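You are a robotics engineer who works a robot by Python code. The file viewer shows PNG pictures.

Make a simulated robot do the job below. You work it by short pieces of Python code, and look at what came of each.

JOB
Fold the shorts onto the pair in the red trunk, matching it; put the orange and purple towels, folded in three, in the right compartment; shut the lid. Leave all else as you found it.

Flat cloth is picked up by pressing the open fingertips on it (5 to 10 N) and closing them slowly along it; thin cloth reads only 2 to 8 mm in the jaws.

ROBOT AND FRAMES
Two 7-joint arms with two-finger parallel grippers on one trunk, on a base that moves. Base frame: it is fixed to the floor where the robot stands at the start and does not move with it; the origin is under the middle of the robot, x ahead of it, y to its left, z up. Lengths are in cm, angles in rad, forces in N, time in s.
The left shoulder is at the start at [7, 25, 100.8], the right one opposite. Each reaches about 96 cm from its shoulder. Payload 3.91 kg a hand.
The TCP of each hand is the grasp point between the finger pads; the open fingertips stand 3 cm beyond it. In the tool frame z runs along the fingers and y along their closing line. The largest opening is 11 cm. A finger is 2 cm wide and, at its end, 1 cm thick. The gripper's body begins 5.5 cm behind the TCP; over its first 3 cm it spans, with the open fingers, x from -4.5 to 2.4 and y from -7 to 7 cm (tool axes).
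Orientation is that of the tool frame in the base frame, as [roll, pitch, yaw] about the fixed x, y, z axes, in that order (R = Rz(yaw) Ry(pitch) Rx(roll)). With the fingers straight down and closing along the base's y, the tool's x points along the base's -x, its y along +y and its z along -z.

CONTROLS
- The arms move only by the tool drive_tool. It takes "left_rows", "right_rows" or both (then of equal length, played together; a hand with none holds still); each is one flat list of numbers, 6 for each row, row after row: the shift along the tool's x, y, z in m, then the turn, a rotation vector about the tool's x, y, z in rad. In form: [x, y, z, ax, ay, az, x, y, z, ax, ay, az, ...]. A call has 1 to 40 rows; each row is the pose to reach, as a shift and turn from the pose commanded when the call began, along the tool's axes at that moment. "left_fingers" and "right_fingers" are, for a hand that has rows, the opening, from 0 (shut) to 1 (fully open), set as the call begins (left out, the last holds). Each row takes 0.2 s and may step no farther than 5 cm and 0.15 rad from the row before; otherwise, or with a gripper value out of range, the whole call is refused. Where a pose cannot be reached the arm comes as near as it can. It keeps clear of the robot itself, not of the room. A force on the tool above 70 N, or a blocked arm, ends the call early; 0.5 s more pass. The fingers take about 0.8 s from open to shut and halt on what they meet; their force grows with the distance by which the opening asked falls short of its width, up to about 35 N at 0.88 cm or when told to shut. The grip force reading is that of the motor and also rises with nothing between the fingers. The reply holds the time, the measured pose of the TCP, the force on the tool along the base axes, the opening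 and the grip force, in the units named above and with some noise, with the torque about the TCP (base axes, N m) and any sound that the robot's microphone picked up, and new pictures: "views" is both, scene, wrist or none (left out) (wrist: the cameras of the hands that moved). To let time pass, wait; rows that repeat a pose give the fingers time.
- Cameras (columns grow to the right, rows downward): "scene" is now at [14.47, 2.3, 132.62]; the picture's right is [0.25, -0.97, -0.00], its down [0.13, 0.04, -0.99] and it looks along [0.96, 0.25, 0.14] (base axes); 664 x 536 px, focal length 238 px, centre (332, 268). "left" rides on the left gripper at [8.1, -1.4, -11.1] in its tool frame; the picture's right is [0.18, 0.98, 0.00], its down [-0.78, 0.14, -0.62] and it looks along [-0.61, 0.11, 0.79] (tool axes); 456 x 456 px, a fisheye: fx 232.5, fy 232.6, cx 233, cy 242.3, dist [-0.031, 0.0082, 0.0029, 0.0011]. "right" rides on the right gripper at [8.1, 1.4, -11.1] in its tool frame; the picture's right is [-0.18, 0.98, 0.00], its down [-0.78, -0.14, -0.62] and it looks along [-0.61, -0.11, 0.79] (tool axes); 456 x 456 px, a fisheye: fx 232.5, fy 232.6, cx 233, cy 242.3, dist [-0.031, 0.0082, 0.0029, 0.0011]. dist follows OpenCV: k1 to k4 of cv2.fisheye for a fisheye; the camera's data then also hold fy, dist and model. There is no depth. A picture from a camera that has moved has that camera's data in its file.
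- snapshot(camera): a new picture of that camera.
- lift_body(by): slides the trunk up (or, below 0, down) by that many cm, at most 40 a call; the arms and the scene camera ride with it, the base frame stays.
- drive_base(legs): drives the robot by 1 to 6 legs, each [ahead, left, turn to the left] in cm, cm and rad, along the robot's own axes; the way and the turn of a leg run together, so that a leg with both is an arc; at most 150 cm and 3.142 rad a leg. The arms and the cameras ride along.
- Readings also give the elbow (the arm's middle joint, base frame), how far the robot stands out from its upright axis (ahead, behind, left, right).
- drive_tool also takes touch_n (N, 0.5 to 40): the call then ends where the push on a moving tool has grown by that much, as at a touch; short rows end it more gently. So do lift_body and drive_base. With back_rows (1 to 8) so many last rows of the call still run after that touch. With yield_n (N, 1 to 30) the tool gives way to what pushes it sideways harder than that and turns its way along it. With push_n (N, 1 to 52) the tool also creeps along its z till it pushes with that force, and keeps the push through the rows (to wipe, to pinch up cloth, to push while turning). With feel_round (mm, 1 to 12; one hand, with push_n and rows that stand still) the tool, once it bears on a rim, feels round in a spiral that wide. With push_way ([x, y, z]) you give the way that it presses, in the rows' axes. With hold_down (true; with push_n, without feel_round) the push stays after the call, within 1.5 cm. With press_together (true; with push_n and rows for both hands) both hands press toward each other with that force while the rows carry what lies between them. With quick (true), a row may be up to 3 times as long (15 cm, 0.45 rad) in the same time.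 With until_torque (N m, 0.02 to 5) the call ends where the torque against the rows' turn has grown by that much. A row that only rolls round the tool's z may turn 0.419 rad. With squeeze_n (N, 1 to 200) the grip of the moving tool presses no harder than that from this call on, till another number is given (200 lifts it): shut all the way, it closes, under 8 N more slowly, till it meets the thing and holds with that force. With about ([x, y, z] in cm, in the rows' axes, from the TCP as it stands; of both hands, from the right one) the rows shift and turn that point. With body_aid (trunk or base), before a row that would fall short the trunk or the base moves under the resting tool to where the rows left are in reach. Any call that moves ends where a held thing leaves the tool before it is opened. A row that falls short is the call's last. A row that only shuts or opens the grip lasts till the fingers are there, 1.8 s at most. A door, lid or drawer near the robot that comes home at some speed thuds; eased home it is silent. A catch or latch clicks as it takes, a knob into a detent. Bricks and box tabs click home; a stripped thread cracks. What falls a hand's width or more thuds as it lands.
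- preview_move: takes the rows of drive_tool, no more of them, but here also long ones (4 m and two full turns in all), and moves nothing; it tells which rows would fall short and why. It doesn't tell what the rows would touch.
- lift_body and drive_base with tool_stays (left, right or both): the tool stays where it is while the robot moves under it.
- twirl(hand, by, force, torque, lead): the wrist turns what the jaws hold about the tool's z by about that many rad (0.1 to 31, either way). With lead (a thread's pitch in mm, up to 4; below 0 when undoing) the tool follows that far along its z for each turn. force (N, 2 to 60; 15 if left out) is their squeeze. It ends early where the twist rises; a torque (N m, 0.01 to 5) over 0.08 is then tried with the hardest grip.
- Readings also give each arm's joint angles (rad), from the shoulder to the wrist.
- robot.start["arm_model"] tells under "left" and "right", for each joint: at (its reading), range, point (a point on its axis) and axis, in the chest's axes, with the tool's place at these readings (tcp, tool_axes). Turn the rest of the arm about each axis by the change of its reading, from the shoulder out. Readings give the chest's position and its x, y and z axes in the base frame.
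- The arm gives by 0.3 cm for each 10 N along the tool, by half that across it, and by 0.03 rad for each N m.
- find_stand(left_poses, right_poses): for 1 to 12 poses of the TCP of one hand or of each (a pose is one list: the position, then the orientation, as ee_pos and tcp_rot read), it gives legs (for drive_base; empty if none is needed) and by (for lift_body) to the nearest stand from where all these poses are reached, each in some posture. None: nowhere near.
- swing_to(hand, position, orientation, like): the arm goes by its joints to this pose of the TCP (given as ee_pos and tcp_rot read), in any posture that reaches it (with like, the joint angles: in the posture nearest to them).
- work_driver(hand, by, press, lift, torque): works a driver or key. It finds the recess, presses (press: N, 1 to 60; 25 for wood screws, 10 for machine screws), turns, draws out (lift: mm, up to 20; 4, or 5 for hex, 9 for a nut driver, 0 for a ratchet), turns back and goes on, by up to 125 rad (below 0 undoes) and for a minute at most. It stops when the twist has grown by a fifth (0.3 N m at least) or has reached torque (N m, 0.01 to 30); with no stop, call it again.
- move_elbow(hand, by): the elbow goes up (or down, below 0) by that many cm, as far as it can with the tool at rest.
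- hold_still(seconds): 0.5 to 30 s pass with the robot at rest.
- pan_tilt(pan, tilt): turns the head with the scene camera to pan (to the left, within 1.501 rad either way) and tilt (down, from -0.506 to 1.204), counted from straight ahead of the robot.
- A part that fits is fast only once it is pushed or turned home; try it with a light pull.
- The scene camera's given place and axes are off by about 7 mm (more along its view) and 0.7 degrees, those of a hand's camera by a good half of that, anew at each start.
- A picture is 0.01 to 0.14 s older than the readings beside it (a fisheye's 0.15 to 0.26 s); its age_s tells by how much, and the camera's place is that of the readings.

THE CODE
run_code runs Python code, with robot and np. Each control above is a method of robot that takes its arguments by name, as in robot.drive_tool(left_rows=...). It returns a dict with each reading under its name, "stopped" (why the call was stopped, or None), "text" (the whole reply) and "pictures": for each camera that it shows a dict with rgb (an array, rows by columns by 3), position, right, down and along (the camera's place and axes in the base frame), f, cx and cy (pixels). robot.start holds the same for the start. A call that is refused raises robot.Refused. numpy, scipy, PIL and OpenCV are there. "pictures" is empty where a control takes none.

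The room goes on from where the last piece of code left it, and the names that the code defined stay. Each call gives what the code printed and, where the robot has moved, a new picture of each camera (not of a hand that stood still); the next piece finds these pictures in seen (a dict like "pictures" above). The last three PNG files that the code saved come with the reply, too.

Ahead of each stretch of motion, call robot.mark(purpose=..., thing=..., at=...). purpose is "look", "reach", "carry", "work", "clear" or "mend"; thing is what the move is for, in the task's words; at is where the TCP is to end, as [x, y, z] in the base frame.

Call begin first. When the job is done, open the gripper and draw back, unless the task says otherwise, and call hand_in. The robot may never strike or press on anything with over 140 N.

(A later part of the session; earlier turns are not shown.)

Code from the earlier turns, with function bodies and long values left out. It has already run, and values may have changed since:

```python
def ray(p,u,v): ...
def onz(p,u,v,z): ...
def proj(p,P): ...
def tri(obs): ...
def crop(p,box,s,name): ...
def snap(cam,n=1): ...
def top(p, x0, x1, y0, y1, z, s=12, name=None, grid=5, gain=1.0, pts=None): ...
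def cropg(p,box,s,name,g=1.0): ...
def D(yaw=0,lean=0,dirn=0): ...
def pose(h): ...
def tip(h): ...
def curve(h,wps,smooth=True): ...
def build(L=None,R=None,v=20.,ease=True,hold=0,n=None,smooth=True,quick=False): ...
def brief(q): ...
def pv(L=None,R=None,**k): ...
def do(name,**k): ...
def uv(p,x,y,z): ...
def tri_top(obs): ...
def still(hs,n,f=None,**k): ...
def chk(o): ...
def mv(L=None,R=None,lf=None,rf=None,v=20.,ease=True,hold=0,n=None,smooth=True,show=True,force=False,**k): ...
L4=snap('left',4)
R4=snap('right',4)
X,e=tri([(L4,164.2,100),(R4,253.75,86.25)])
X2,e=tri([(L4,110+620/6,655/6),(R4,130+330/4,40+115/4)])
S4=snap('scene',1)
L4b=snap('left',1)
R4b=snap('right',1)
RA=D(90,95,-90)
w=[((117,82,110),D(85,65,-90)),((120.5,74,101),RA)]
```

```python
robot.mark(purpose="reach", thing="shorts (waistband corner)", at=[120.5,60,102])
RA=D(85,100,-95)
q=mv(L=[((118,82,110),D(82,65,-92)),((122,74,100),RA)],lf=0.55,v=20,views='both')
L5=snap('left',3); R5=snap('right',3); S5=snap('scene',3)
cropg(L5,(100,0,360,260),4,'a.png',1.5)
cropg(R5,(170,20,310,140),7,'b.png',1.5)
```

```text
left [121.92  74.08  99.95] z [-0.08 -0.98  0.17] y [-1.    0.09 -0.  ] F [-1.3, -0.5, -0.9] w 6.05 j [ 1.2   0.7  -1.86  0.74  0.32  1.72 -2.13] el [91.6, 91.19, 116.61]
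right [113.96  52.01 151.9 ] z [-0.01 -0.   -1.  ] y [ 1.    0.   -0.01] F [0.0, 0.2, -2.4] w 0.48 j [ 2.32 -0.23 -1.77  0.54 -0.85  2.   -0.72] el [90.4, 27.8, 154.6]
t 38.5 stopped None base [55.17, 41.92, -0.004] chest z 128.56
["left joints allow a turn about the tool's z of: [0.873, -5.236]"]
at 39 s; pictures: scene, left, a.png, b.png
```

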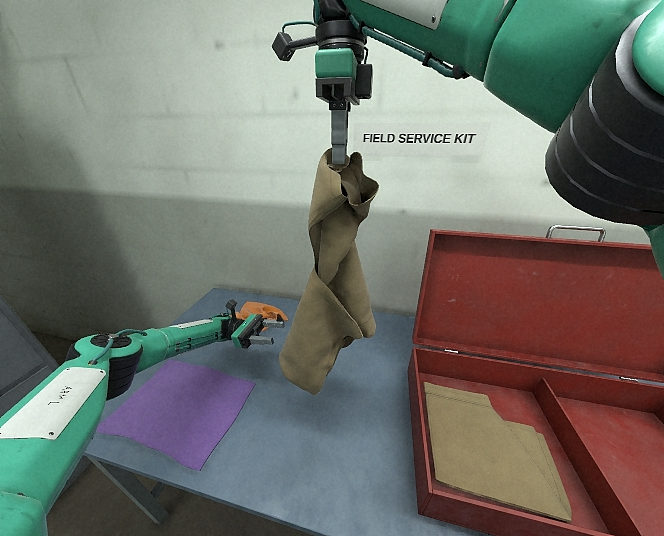

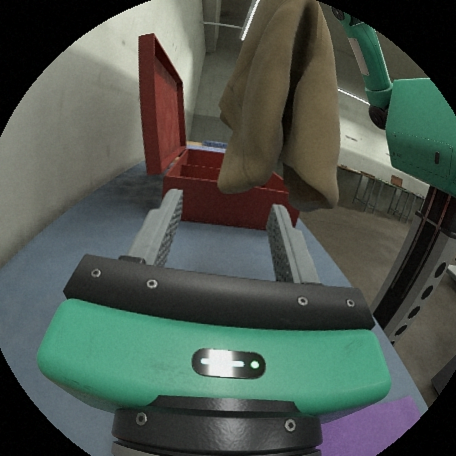

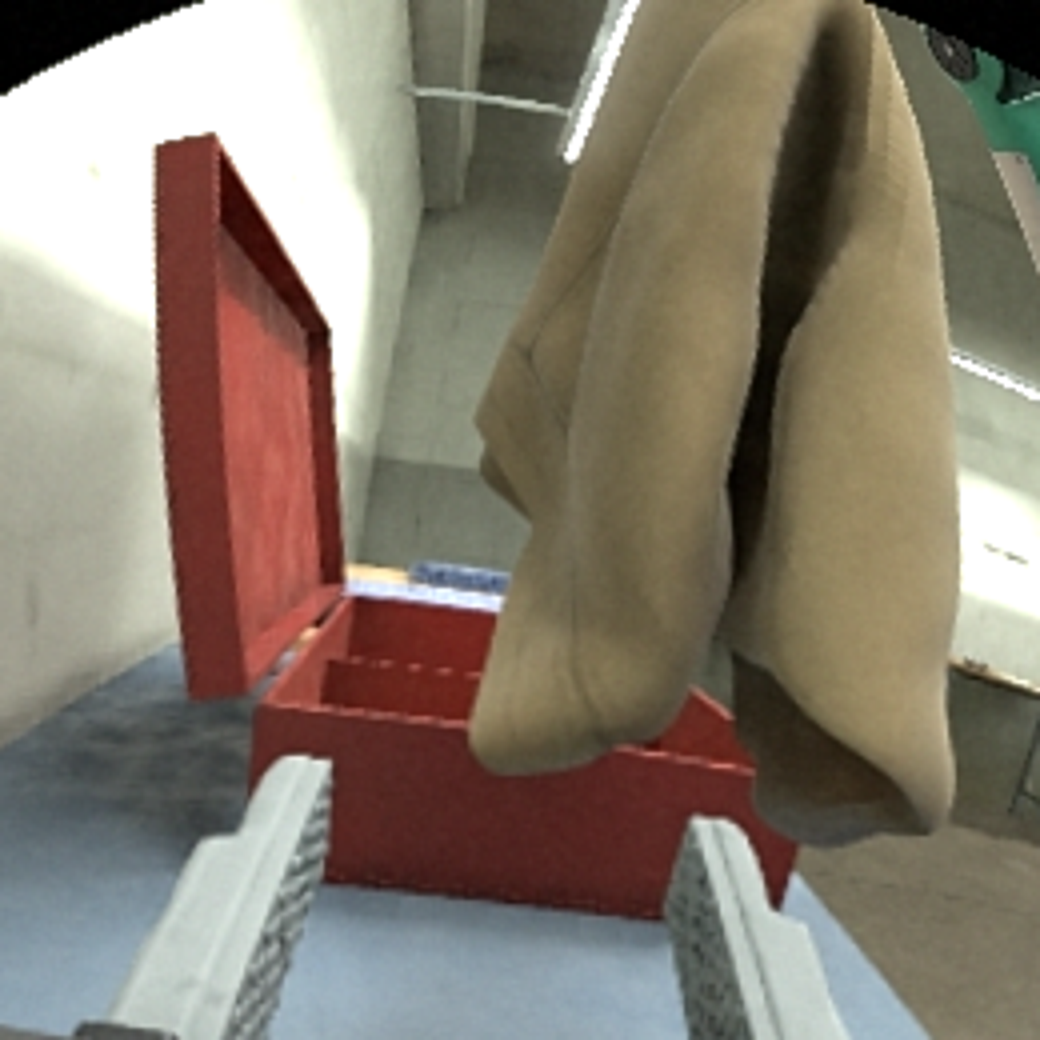

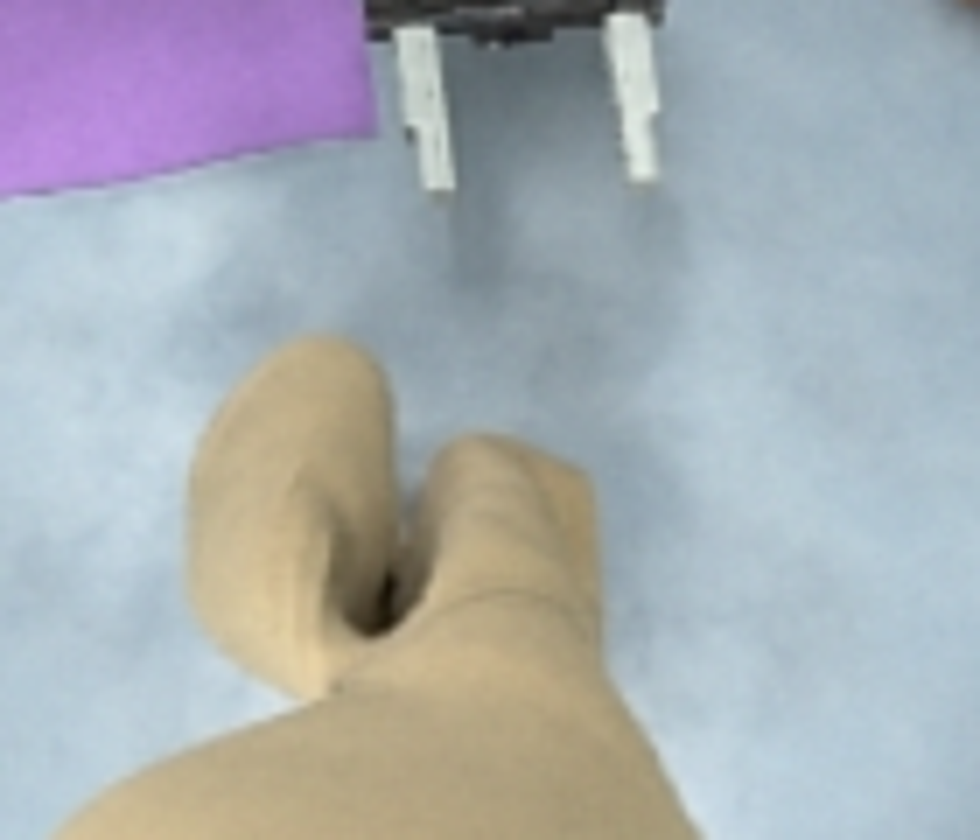

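```python
c0,e=tri([(L5,221.2,192),(R5,254.3,88.3),(L4b,164,99.4)]);print('corner',c0,e)
c1,e=tri([(L5,252.5,186.2),(R5,245,83.6),(L4b,177.5,100)]);print('seam at band',c1,e)
c2,e=tri([(L5,232.5,130),(L4b,159.4,72.5)]);print('waist edge',c2,e,proj(R5,c2))
c3,e=tri([(L5,100+678/4,720/4),(R5,170+450/7,20+445/7)]);print('seam curl',c3,e)
c4,e=tri([(L5,100+478/4,425/4),(S5,374,328)]);print('corner A',c4,e)
c5,e=tri([(L5,100+570/4,570/4),(L4b,130+265/8,30+370/8)]);print('band line',c5,e)
cropg(L5,(200,70,300,210),7,'a.png',1.9)
```

```text
corner [121.43  59.83  98.58] [0.14921212026158306, 0.5975770514675453, 0.6371681785463775]
seam at band [118.6   61.61 100.13] [0.3117063446221264, 0.19758902100616912, 0.34093900356116613]
waist edge [120.71  57.74 105.69] [0.44966498548910144, 0.4496649854891025] [[257.7   96.18]]
seam curl [116.22  61.75 101.15] [0.3225712912115992, 0.32257129121160794]
corner A [121.6   42.44 109.  ] [1.3182142750736738, 1.3182142750736692]
band line [119.85  58.31 104.61] [0.10693263067663401, 0.10693263067666432]
at 39 s; pictures: a.png
```

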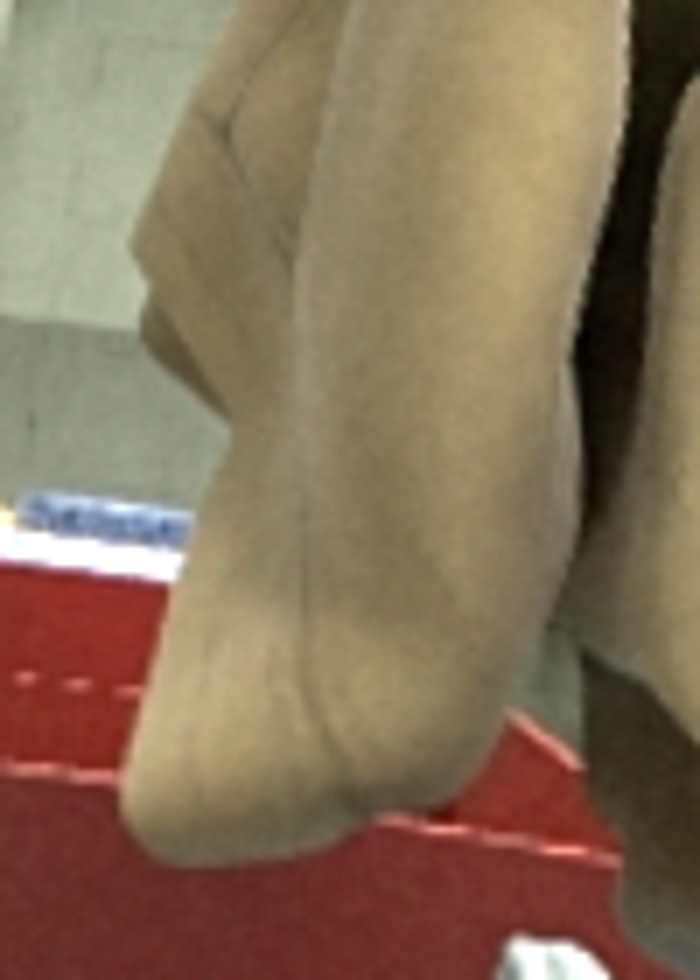

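```python
RA=D(78,95,-102)
q=mv(L=[((115,75,100),D(82,98,-98)),((107.5,69,100.5),RA)],R=[((114,52,152),D(-25)),((114,52,152),D(25))],v=13,views='none',hold=3)
q=robot.hold_still(seconds=1.5)
L5=snap('left',1); R5=snap('right',1); S5=snap('scene',1)
cropg(L5,(100,0,360,260),4,'a.png',1.5)
cropg(S5,(220,230,420,430),5,'b.png',1.6)
```

```text
left [107.53  68.99 100.57] z [-0.21 -0.97  0.09] y [-0.98  0.21  0.  ] F [-1.3, -0.7, -0.5] w 6.05 j [ 1.28  1.   -1.95  1.43  0.15  1.4  -2.24] el [84.09, 99.61, 121.39]
right [114.01  52.01 152.01] z [ 0.  0. -1.] y [-0.42  0.91 -0.  ] F [-0.1, 0.3, -2.5] w 0.44 j [ 2.29 -0.22 -1.67  0.55 -0.95  2.01 -2.7 ] el [91.01, 27.4, 154.21]
t 45.1 stopped None base [55.17, 41.92, -0.004] chest z 128.74
["left joints allow a turn about the tool's z of: [0.873, -5.411]", "right joints allow a turn about the tool's z of: [4.189, -0.175]"]
at 47 s; pictures: scene, right, left, a.png, b.png
```

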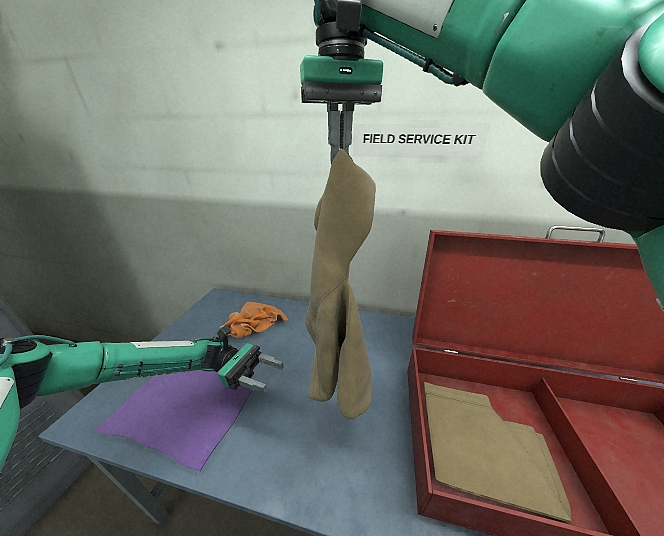

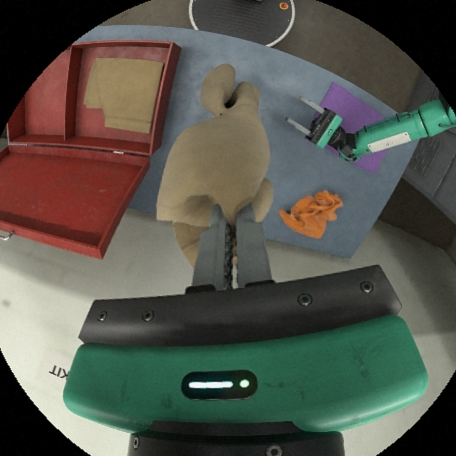

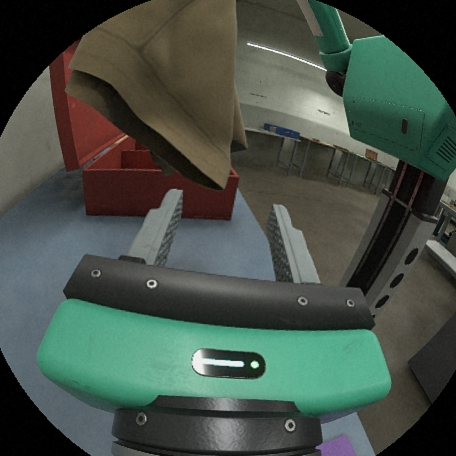

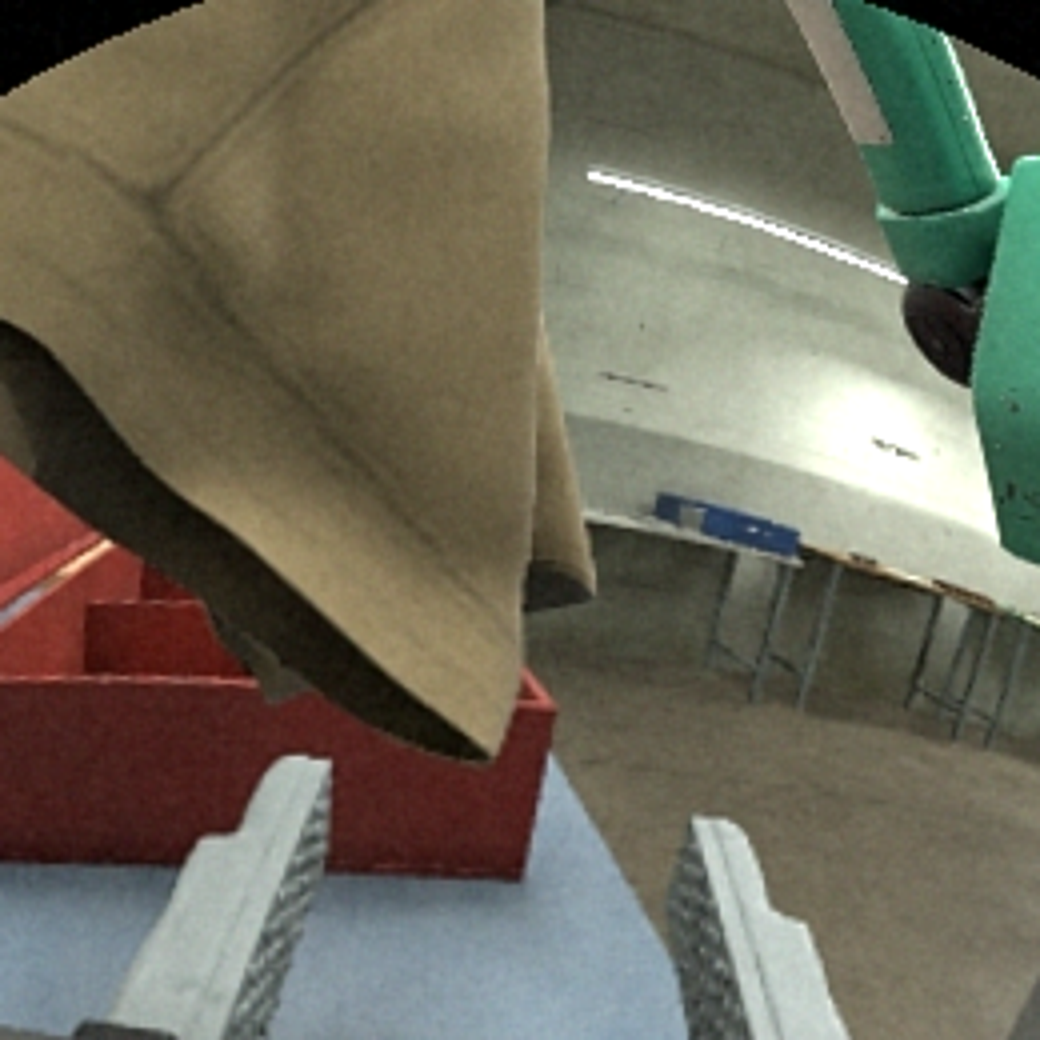

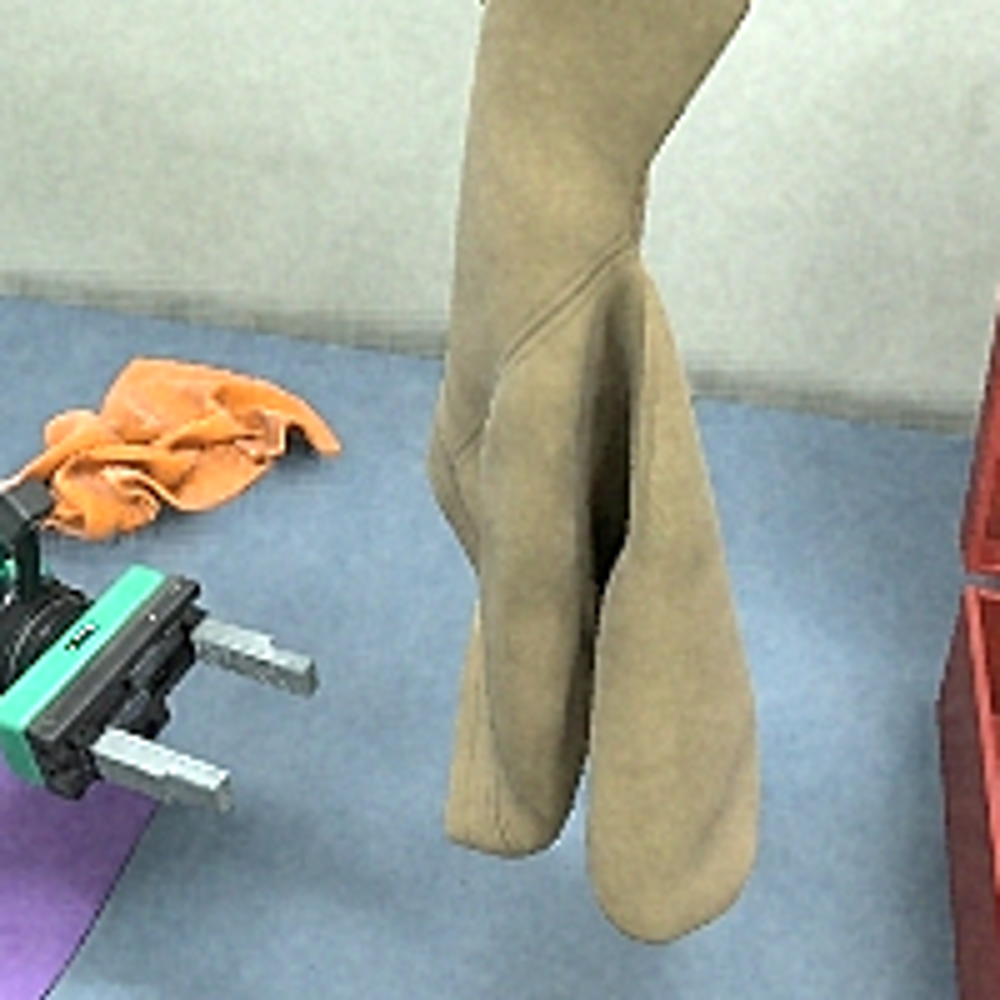

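```python
L5=snap('left',3); R5=snap('right',3); S5=snap('scene',3)
cropg(R5,(180,55,280,140),10,'c.png',1.5)
c0,e=tri([(L5,100+490/4,758/4),(S5,220+446/5,230+835/5)]);print('corner',c0,e,proj(R5,c0))
c1,e=tri([(L5,100+518/4,652/4),(S5,220+502/5,230+835/5)]);print('band at silhouette',c1,e,proj(R5,c1))
c2,e=tri([(L5,100+160/4,205/4),(S5,220+455/5,230+460/5)]);print('T',c2,e,proj(R5,c2))
# waist edge point: search along left ray for best match with scene silhouette
for (a,b) in [(400,690),(300,600),(200,510)]:
    d=ray(L5,100+a/4,b/4)
    print([( (L5['position']+d*t).round(1).tolist(), ((proj(S5,L5['position']+d*t)[0]-[220,230])*5).round().tolist()) for t in (22,24,26,28)])
```

```text
corner [104.85  56.37  98.32] [0.6371259559131996, 0.6371259559132026] [[257.36  90.68]]
band at silhouette [103.85  53.28 100.76] [0.5904295352255652, 0.5904295352255051] [[247.62  84.04]]
T [115.44  58.68 112.26] [0.13308971501889977, 0.1330897150189173] [[260.17 138.6 ]]
[([108.6, 59.3, 101.3], [416.0, 708.0]), ([108.3, 57.4, 100.7], [451.0, 726.0]), ([108.1, 55.5, 100.2], [486.0, 744.0]), ([107.8, 53.6, 99.6], [521.0, 763.0])]
[([111.1, 58.6, 103.2], [440.0, 646.0]), ([111.1, 56.7, 102.8], [477.0, 657.0]), ([111.1, 54.7, 102.4], [513.0, 669.0]), ([111.1, 52.7, 102.0], [550.0, 681.0])]
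[([113.7, 58.4, 105.2], [456.0, 582.0]), ([113.9, 56.4, 104.9], [493.0, 588.0]), ([114.1, 54.5, 104.7], [530.0, 593.0]), ([114.3, 52.5, 104.5], [567.0, 599.0])]
at 47 s; pictures: c.png
```

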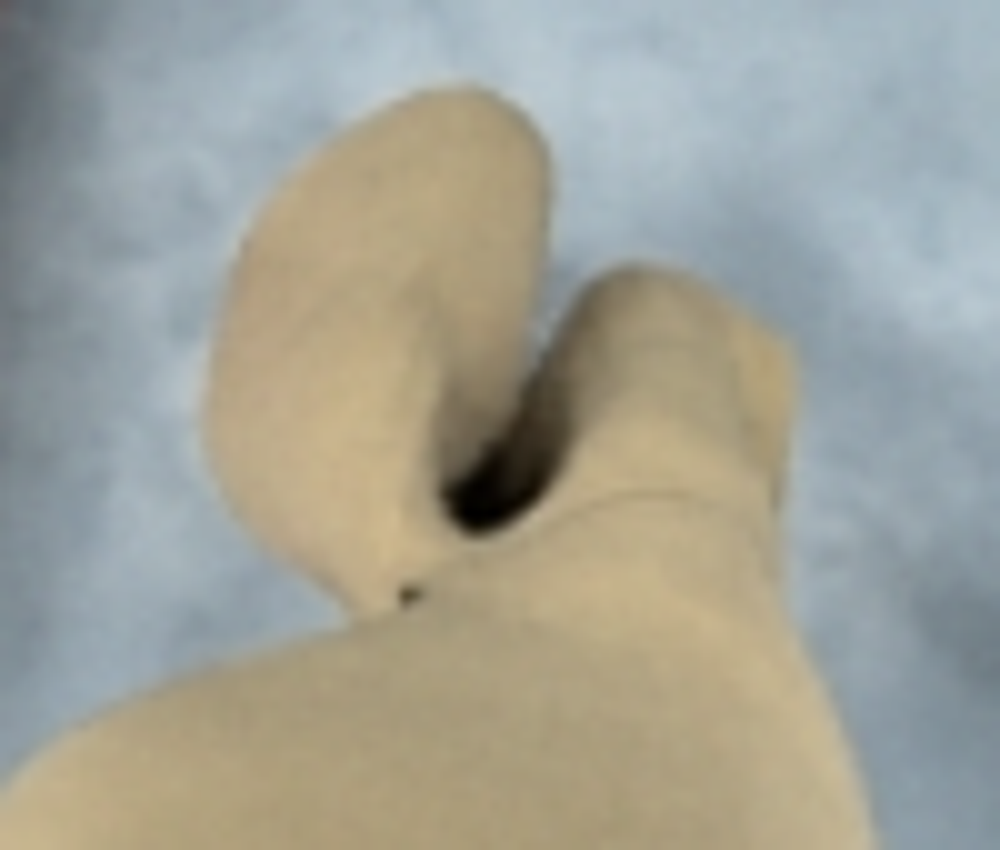

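```python
def RZX(z,x):
    z=np.array(z,float);z/=np.linalg.norm(z);x=np.array(x,float);x-=z*(x@z);x/=np.linalg.norm(x)
    return np.stack([x,np.cross(z,x),z],1)
RA=RZX((-0.22,-0.9,0.38),(0.81,0.06,0.58))
G=np.array([106.3,56.3,99.5])
robot.mark(purpose="reach", thing="shorts (waistband corner)", at=G.tolist())
q=mv(L=[(G-7*RA[:,2],RA),(G,RA)],v=10,views='both',hold=1)
L5=snap('left',1); S5=snap('scene',1)
cropg(L5,(100,60,360,320),4,'a.png',1.5)
cropg(S5,(250,320,390,440),7,'b.png',1.6)
```

```text
left [106.32  56.32  99.48] z [-0.22 -0.9   0.37] y [-0.54  0.43  0.72] F [-1.4, -0.9, -0.5] w 6.05 j [ 1.23  0.75 -2.05  1.45  0.47  1.41 -1.59] el [90.59, 92.7, 117.51]
right [114.02  52.03 152.  ] z [ 0.  0. -1.] y [-0.42  0.91 -0.  ] F [-0.2, 0.1, -2.5] w 0.44 j [ 2.29 -0.23 -1.67  0.54 -0.95  2.02 -2.71] el [90.98, 27.58, 154.1]
t 52.0 stopped None base [55.17, 41.92, -0.004] chest z 128.62
["left joints allow a turn about the tool's z of: [2.618, -4.712]"]
at 52 s; pictures: scene, left, a.png, b.png
```

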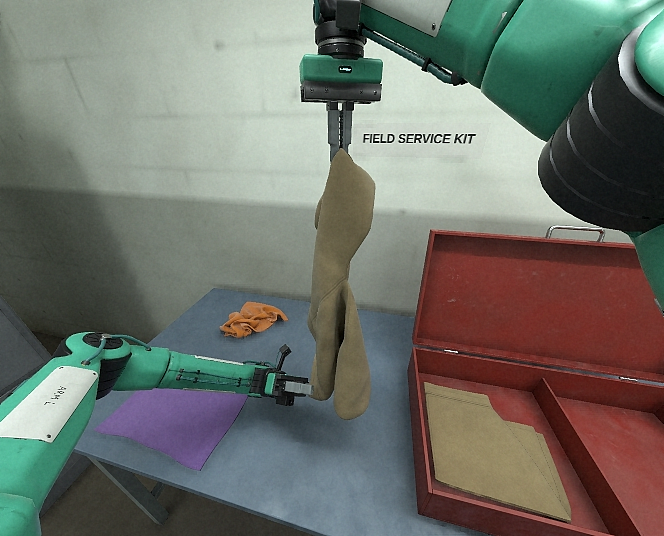

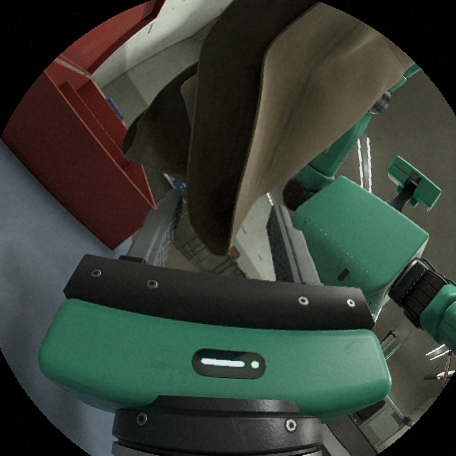

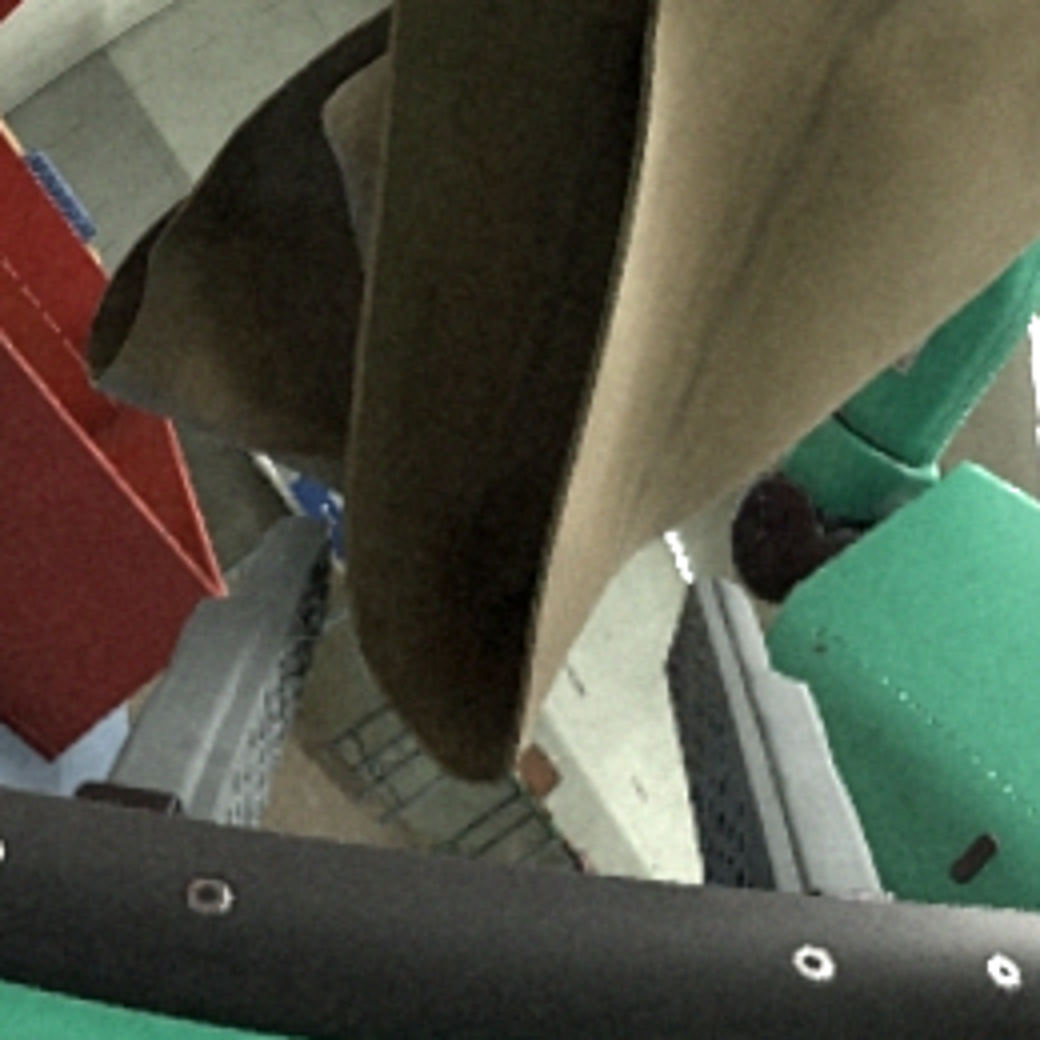

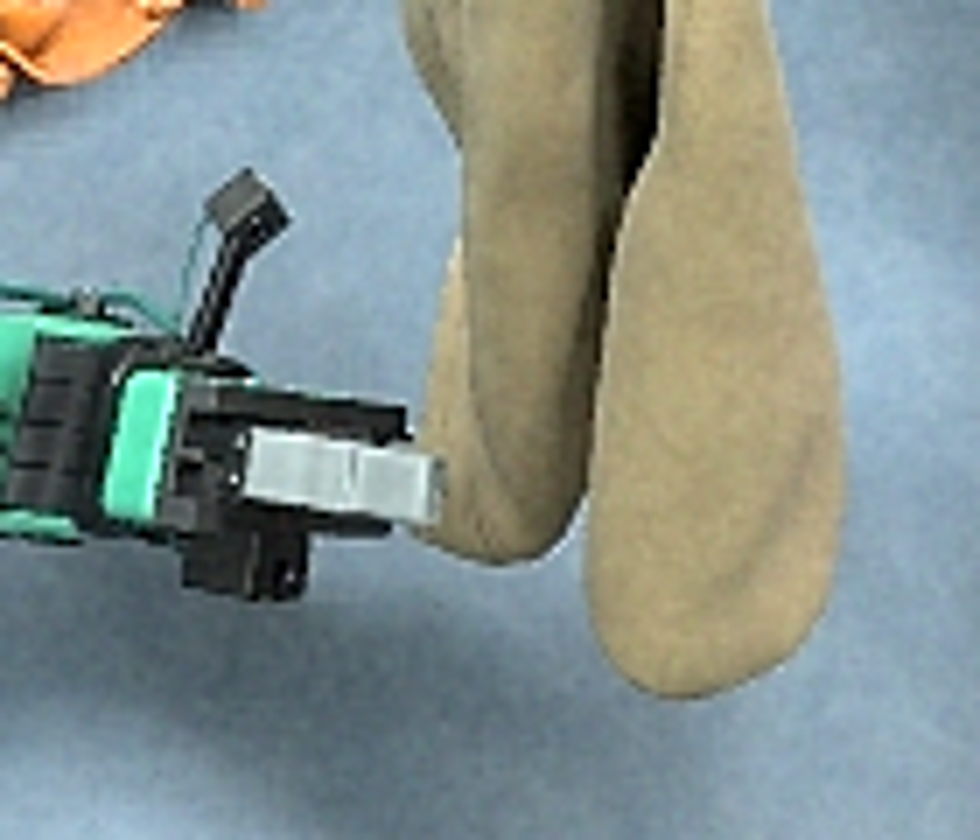

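```python
q=mv(L=[(G+0.6*RA[:,2],RA)],lf=0.0,n=2,hold=3,ease=False,views='both')
print(q['left_finger_force'])
# plan handing over: left rises and turns fingers down, right goes aside and down
Lw=[((104,60,108),D(85,70,-95)),((103,64,124),D(90,30,-90)),((104,62,140),D(90,10,-45))]
Rw=[((115,46,148),D(15)),((116,42,136),D(0)),((116,42,120),D(-20))]
pv(Lw,Rw)
```

```text
left [106.14  55.76  99.67] z [-0.22 -0.9   0.38] y [-0.55  0.44  0.71] F [-1.4, -1.0, -0.5] w 0.31 j [ 1.23  0.74 -2.06  1.46  0.49  1.42 -1.61] el [91.0, 92.4, 117.68]
right [114.01  52.01 151.99] z [ 0.  0. -1.] y [-0.42  0.91 -0.  ] F [-0.2, 0.0, -2.6] w 0.44 j [ 2.29 -0.22 -1.67  0.55 -0.95  2.02 -2.7 ] el [90.98, 27.58, 154.1]
t 53.2 stopped None base [55.17, 41.92, -0.004] chest z 128.67
["left joints allow a turn about the tool's z of: [2.618, -4.712]"]
35.1
every row is in reach
at 54 s; pictures: scene, left
```

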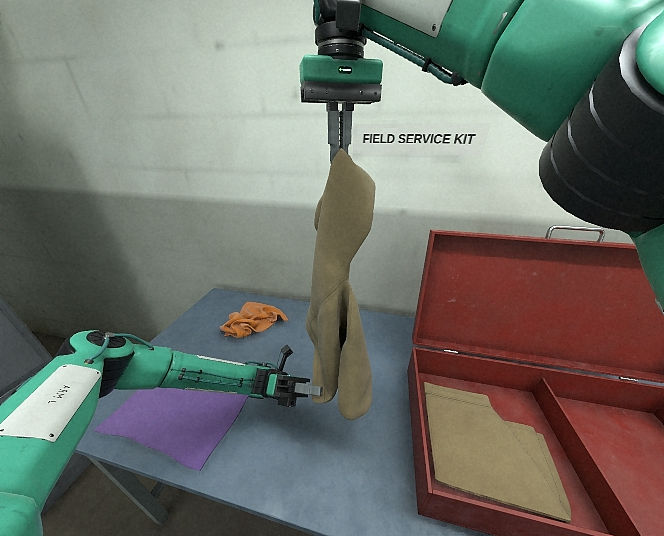

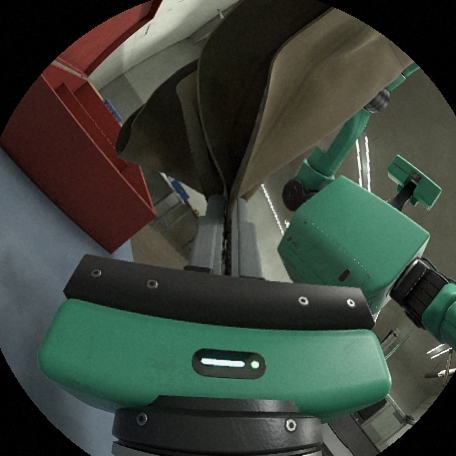

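```python
Lw=[((104,62,108),D(85,70,-95)),((104,68,124),D(90,30,-90)),((107,68,140),D(90,15,-30)),((108,66,150),D(90,20,0))]
Rw=[((115,47,149),D(10)),((116,41,138),D(-15)),((115,38,126),D(-45,15,90)),((113,38,118),D(-70,35,90))]
robot.mark(purpose="work", thing="shorts", at=[108,66,150])
q=mv(Lw,Rw,v=20,views='scene')
q=mv(R=[((111,32,117),D(-85,55,90))],rf=0.55,v=12,views='both',hold=2)
q=robot.hold_still(seconds=1.0)
S5=snap('scene',1);R5=snap('right',1)
cropg(S5,(180,110,420,430),3,'a.png',1.5)
cropg(R5,(0,0,456,300),2,'b.png',1.5)
```

```text
left [107.97  65.75 150.07] z [ 0.34 -0.   -0.94] y [-0.94  0.   -0.34] F [0.4, 0.5, -2.5] w 0.31 j [ 2.65  0.72 -1.98  1.64 -1.04  1.64 -0.73] el [77.81, 91.89, 155.8]
right [112.86  37.81 117.97] z [ 0.    0.57 -0.82] y [0.94 0.28 0.19] F [-0.2, 0.2, -0.5] w 0.41 j [ 2.01  0.58 -2.02  1.78 -0.85  0.8  -1.05] el [93.32, -3.69, 142.48]
t 59.8 stopped None base [55.17, 41.92, -0.004] chest z 128.59
["left joints allow a turn about the tool's z of: [2.269, -3.84]", "right joints allow a turn about the tool's z of: [4.712, -2.094]"]
left [107.99  65.7  150.02] z [ 0.34 -0.   -0.94] y [-0.94  0.   -0.34] F [1.0, 0.5, -2.9] w 0.31 j [ 2.65  0.72 -1.98  1.64 -1.04  1.64 -0.74] el [77.79, 91.9, 155.71]
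right [111.18  32.21 117.05] z [-0.    0.82 -0.57] y [1.   0.05 0.08] F [-0.3, 0.1, 0.2] w 6.02 j [ 1.83  0.86 -1.92  1.88 -0.64  0.69 -1.16] el [88.6, -12.3, 134.91]
t 62.9 stopped None base [55.17, 41.92, -0.004] chest z 128.56
["right joints allow a turn about the tool's z of: [4.887, -2.094]"]
at 65 s; pictures: scene, right, left, a.png, b.png
```

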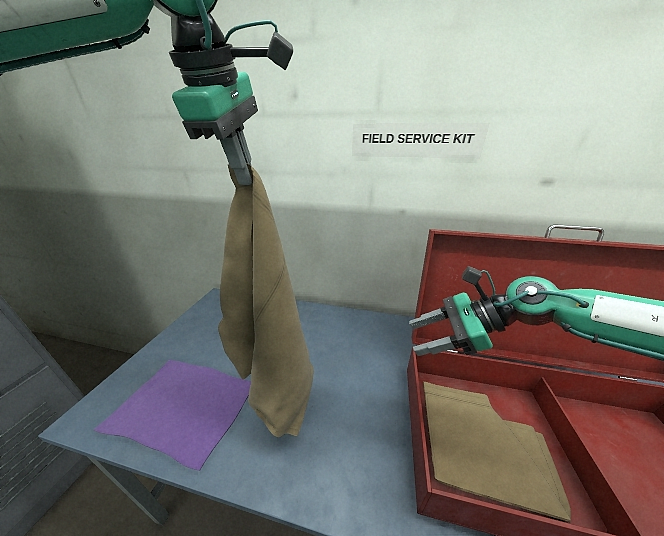

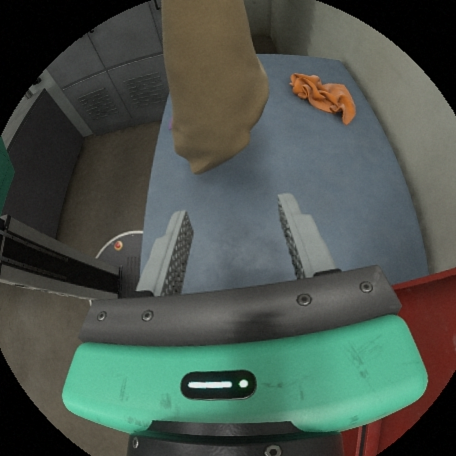

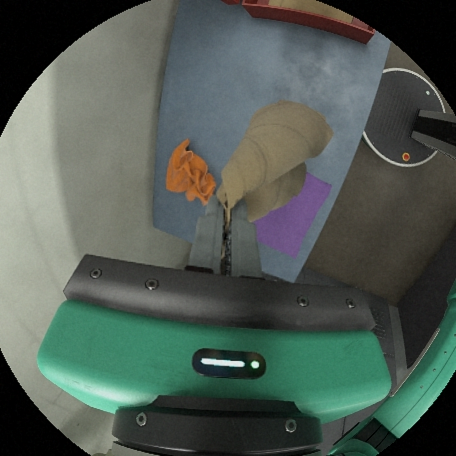

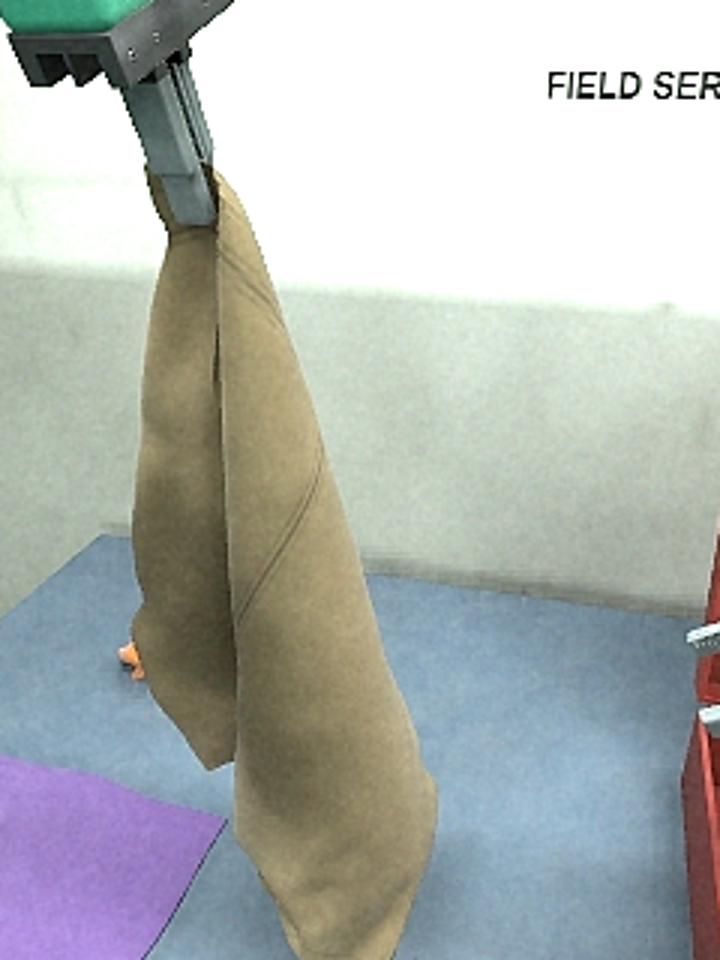

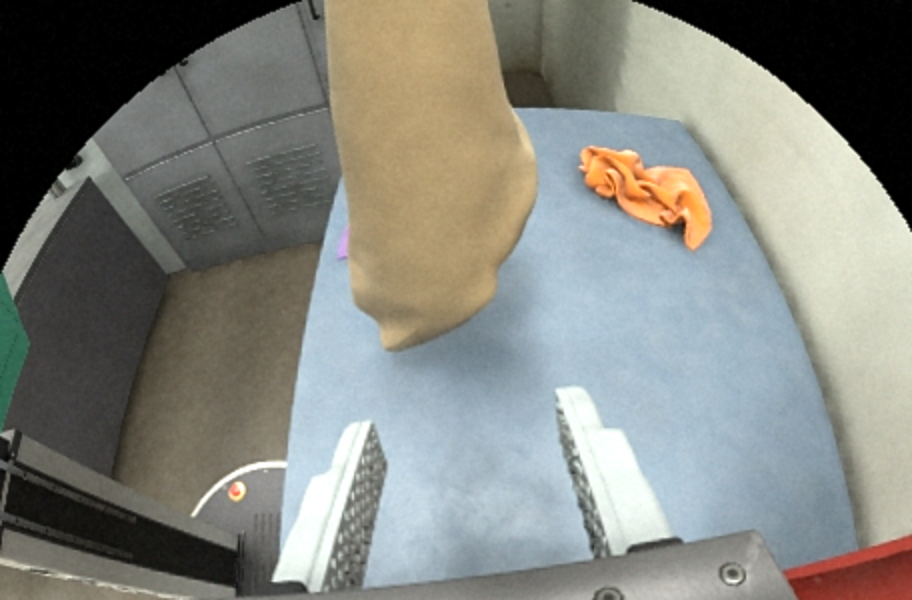

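```python
L5=snap('left',4); R5=snap('right',4)
cropg(L5,(190,80,350,240),6,'a.png',1.5)
cropg(R5,(140,0,300,190),5,'b.png',1.5)
```

```text
at 70 s; pictures: a.png, b.png
```

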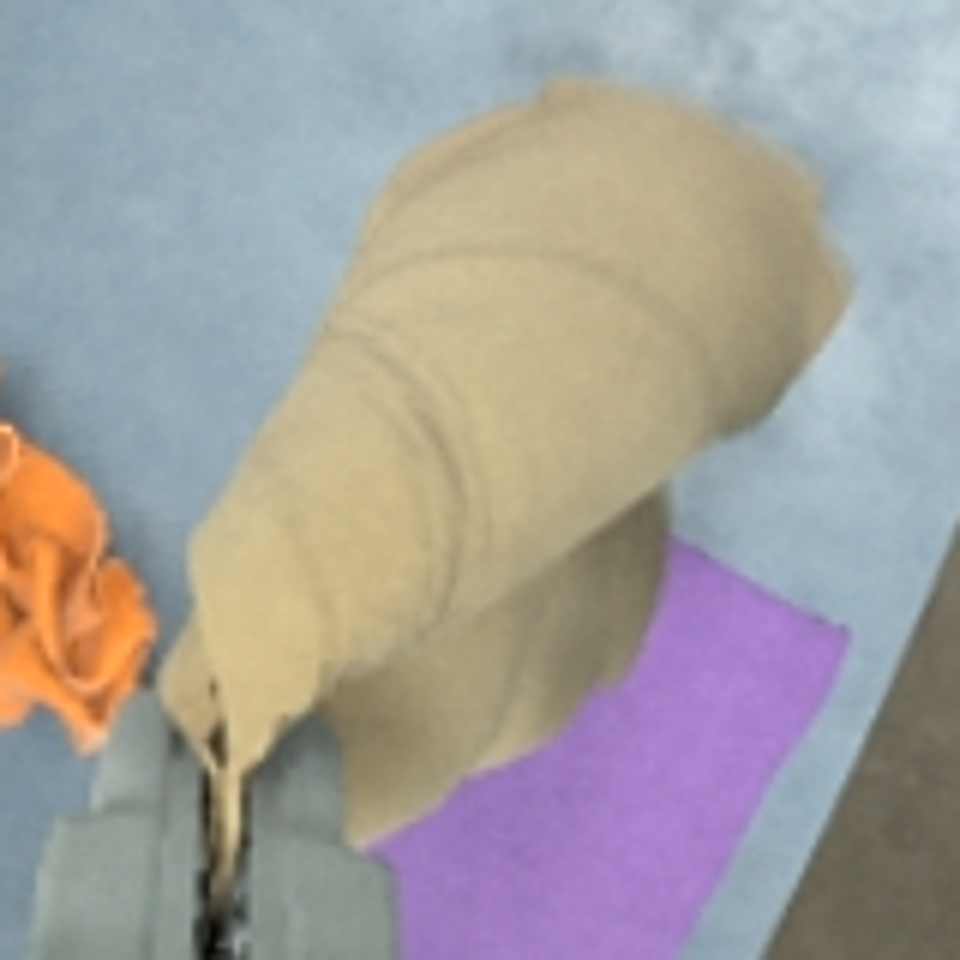

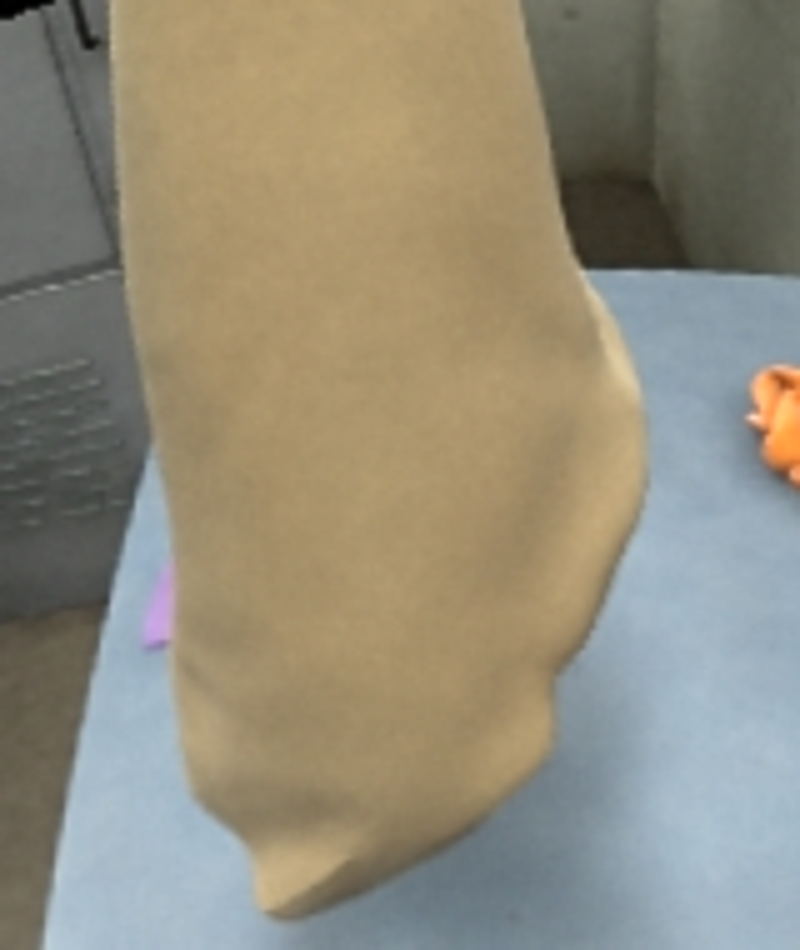

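```python
q=mv(L=[((108,66,150),D(30,20,0)),((108,66,150),D(-32,20,0))],R=[((112,33,114),D(-88,72,90)),((113,35,112),D(-90,88,90))],v=13,views='none',hold=2)
q=robot.hold_still(seconds=2.0)
S5=snap('scene',1);R5=snap('right',1);L5=snap('left',1)
cropg(S5,(180,150,400,460),3,'a.png',1.5)
cropg(R5,(100,0,360,260),4,'b.png',1.5)
```

```text
left [108.04  66.   149.95] z [ 0.34  0.01 -0.94] y [0.5  0.85 0.19] F [0.6, 0.6, -2.6] w 0.31 j [ 2.46  0.77 -1.7   1.65 -1.17  1.78 -2.8 ] el [81.5, 93.11, 151.89]
right [112.98  34.95 112.03] z [ 0.    1.   -0.04] y [ 1.   -0.   -0.01] F [-0.3, 0.1, 0.1] w 6.02 j [ 1.18  0.83 -1.45  1.73 -0.19  0.68 -1.72] el [88.09, -11.5, 118.08]
t 76.3 stopped None base [55.17, 41.92, -0.004] chest z 128.57
["left joints allow a turn about the tool's z of: [0.175, -6.109]", "right joints allow a turn about the tool's z of: [5.585, -1.92]"]
at 79 s; pictures: scene, right, left, a.png, b.png
```

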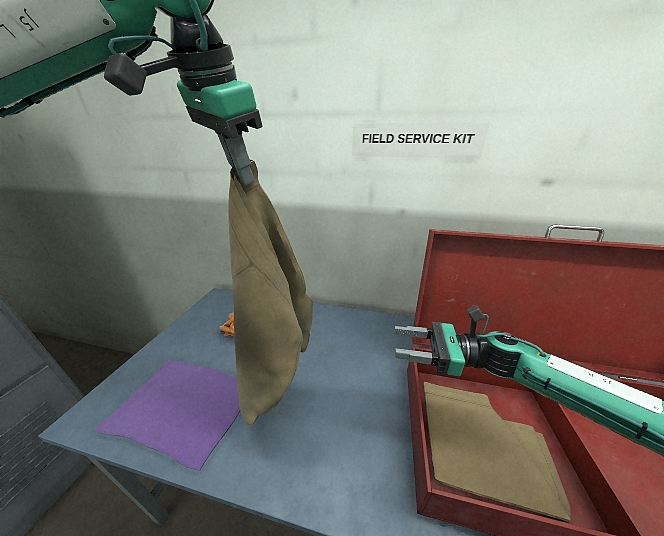

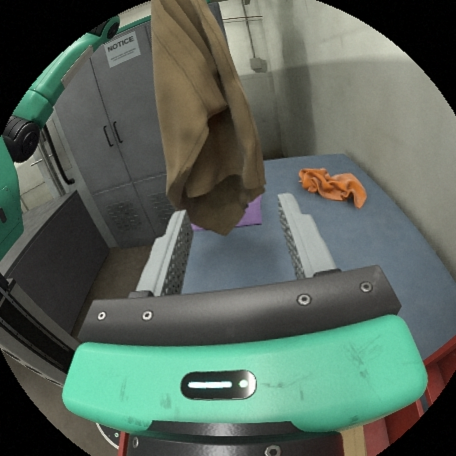

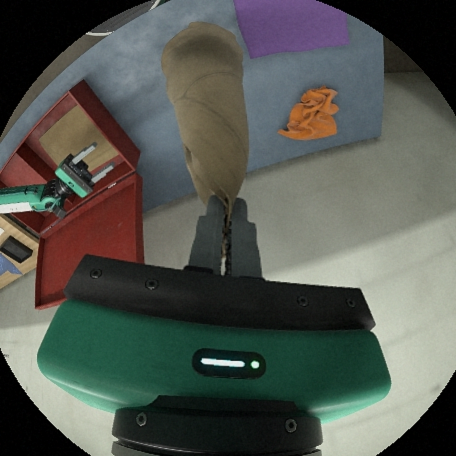

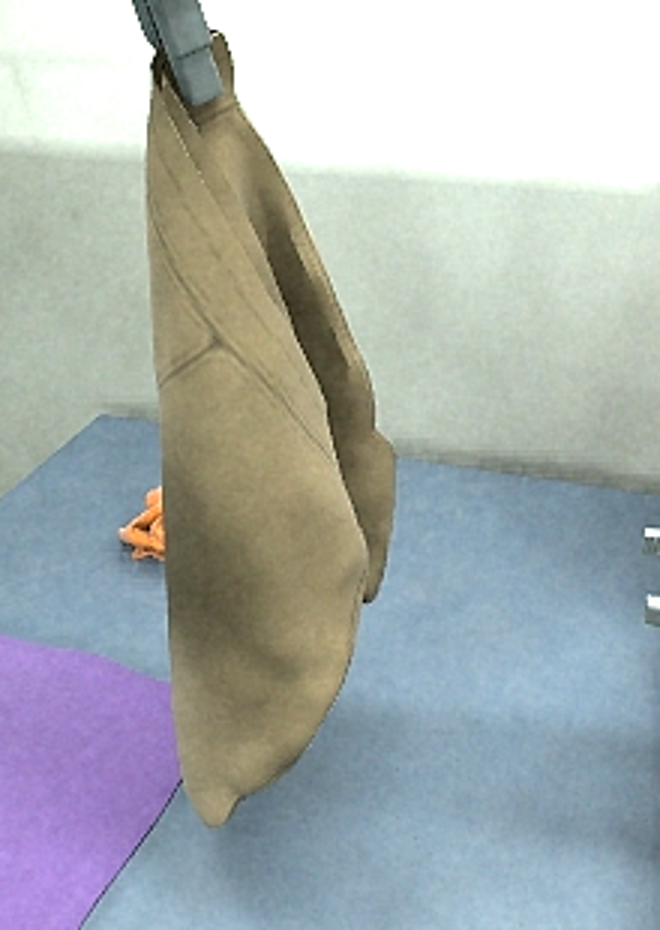

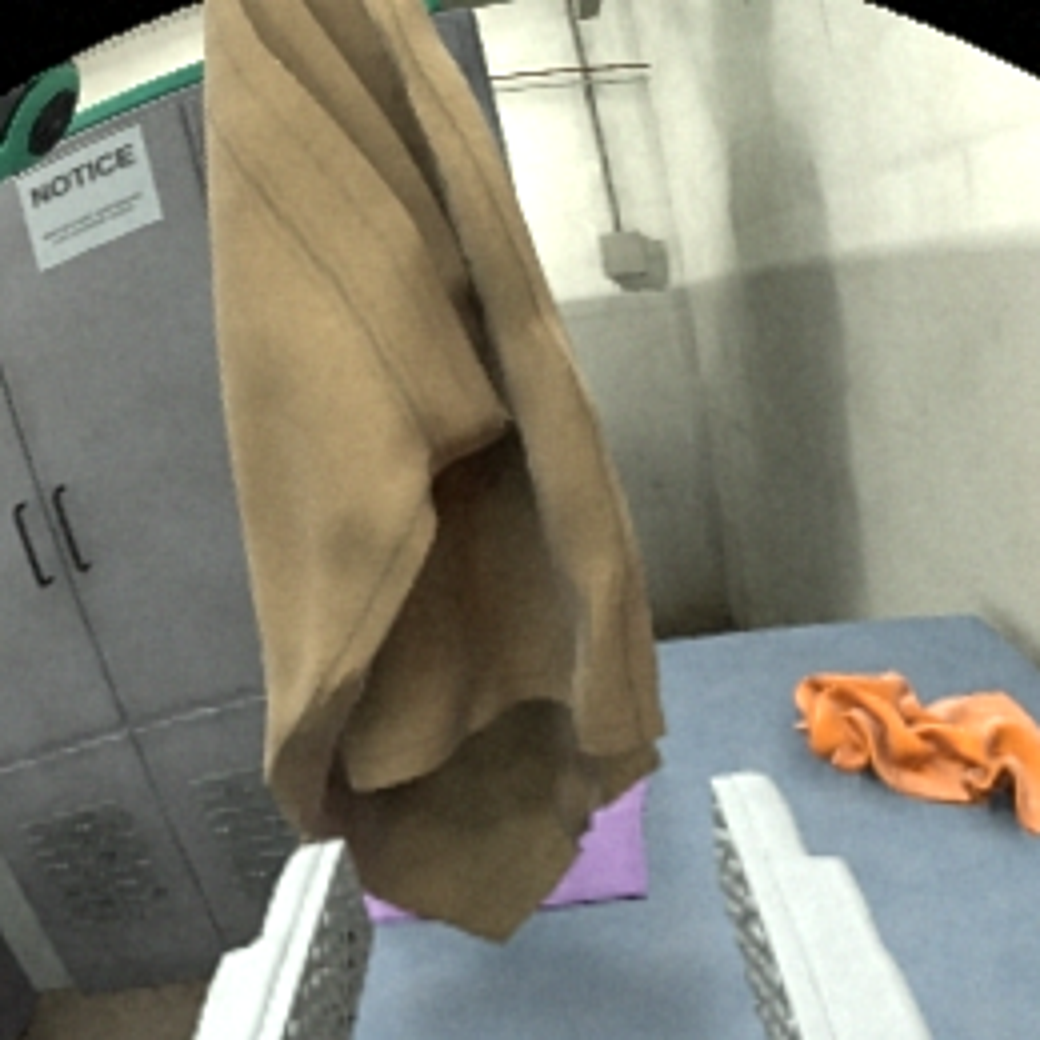

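```python
S5=snap('scene',4);R5=snap('right',4)
cropg(S5,(220,150,330,370),5,'a.png',1.7)
cropg(R5,(150,0,280,200),5,'b.png',1.7)
tp=tip('left'); print(tp)
d=ray(R5,227,106)
for t in range(30,46,2):
    P=R5['position']+d*t; print(t,P,round(np.linalg.norm(P-pose('left')[0]),1),(proj(S5,P)[0]-[220,150])*5)
```

```text
[109.07  66.02 147.13]
30 [113.49  54.22 117.46] 35.0 [524.43 810.6 ]
32 [113.42  56.21 117.26] 34.5 [483.72 809.68]
34 [113.35  58.2  117.05] 34.2 [443.55 808.77]
36 [113.28  60.19 116.84] 34.0 [403.91 807.87]
38 [113.21  62.17 116.64] 33.9 [364.79 806.98]
40 [113.14  64.16 116.43] 34.0 [326.18 806.1 ]
42 [113.07  66.15 116.23] 34.1 [288.07 805.24]
44 [113.    68.14 116.02] 34.4 [250.45 804.39]
at 79 s; pictures: a.png, b.png
```

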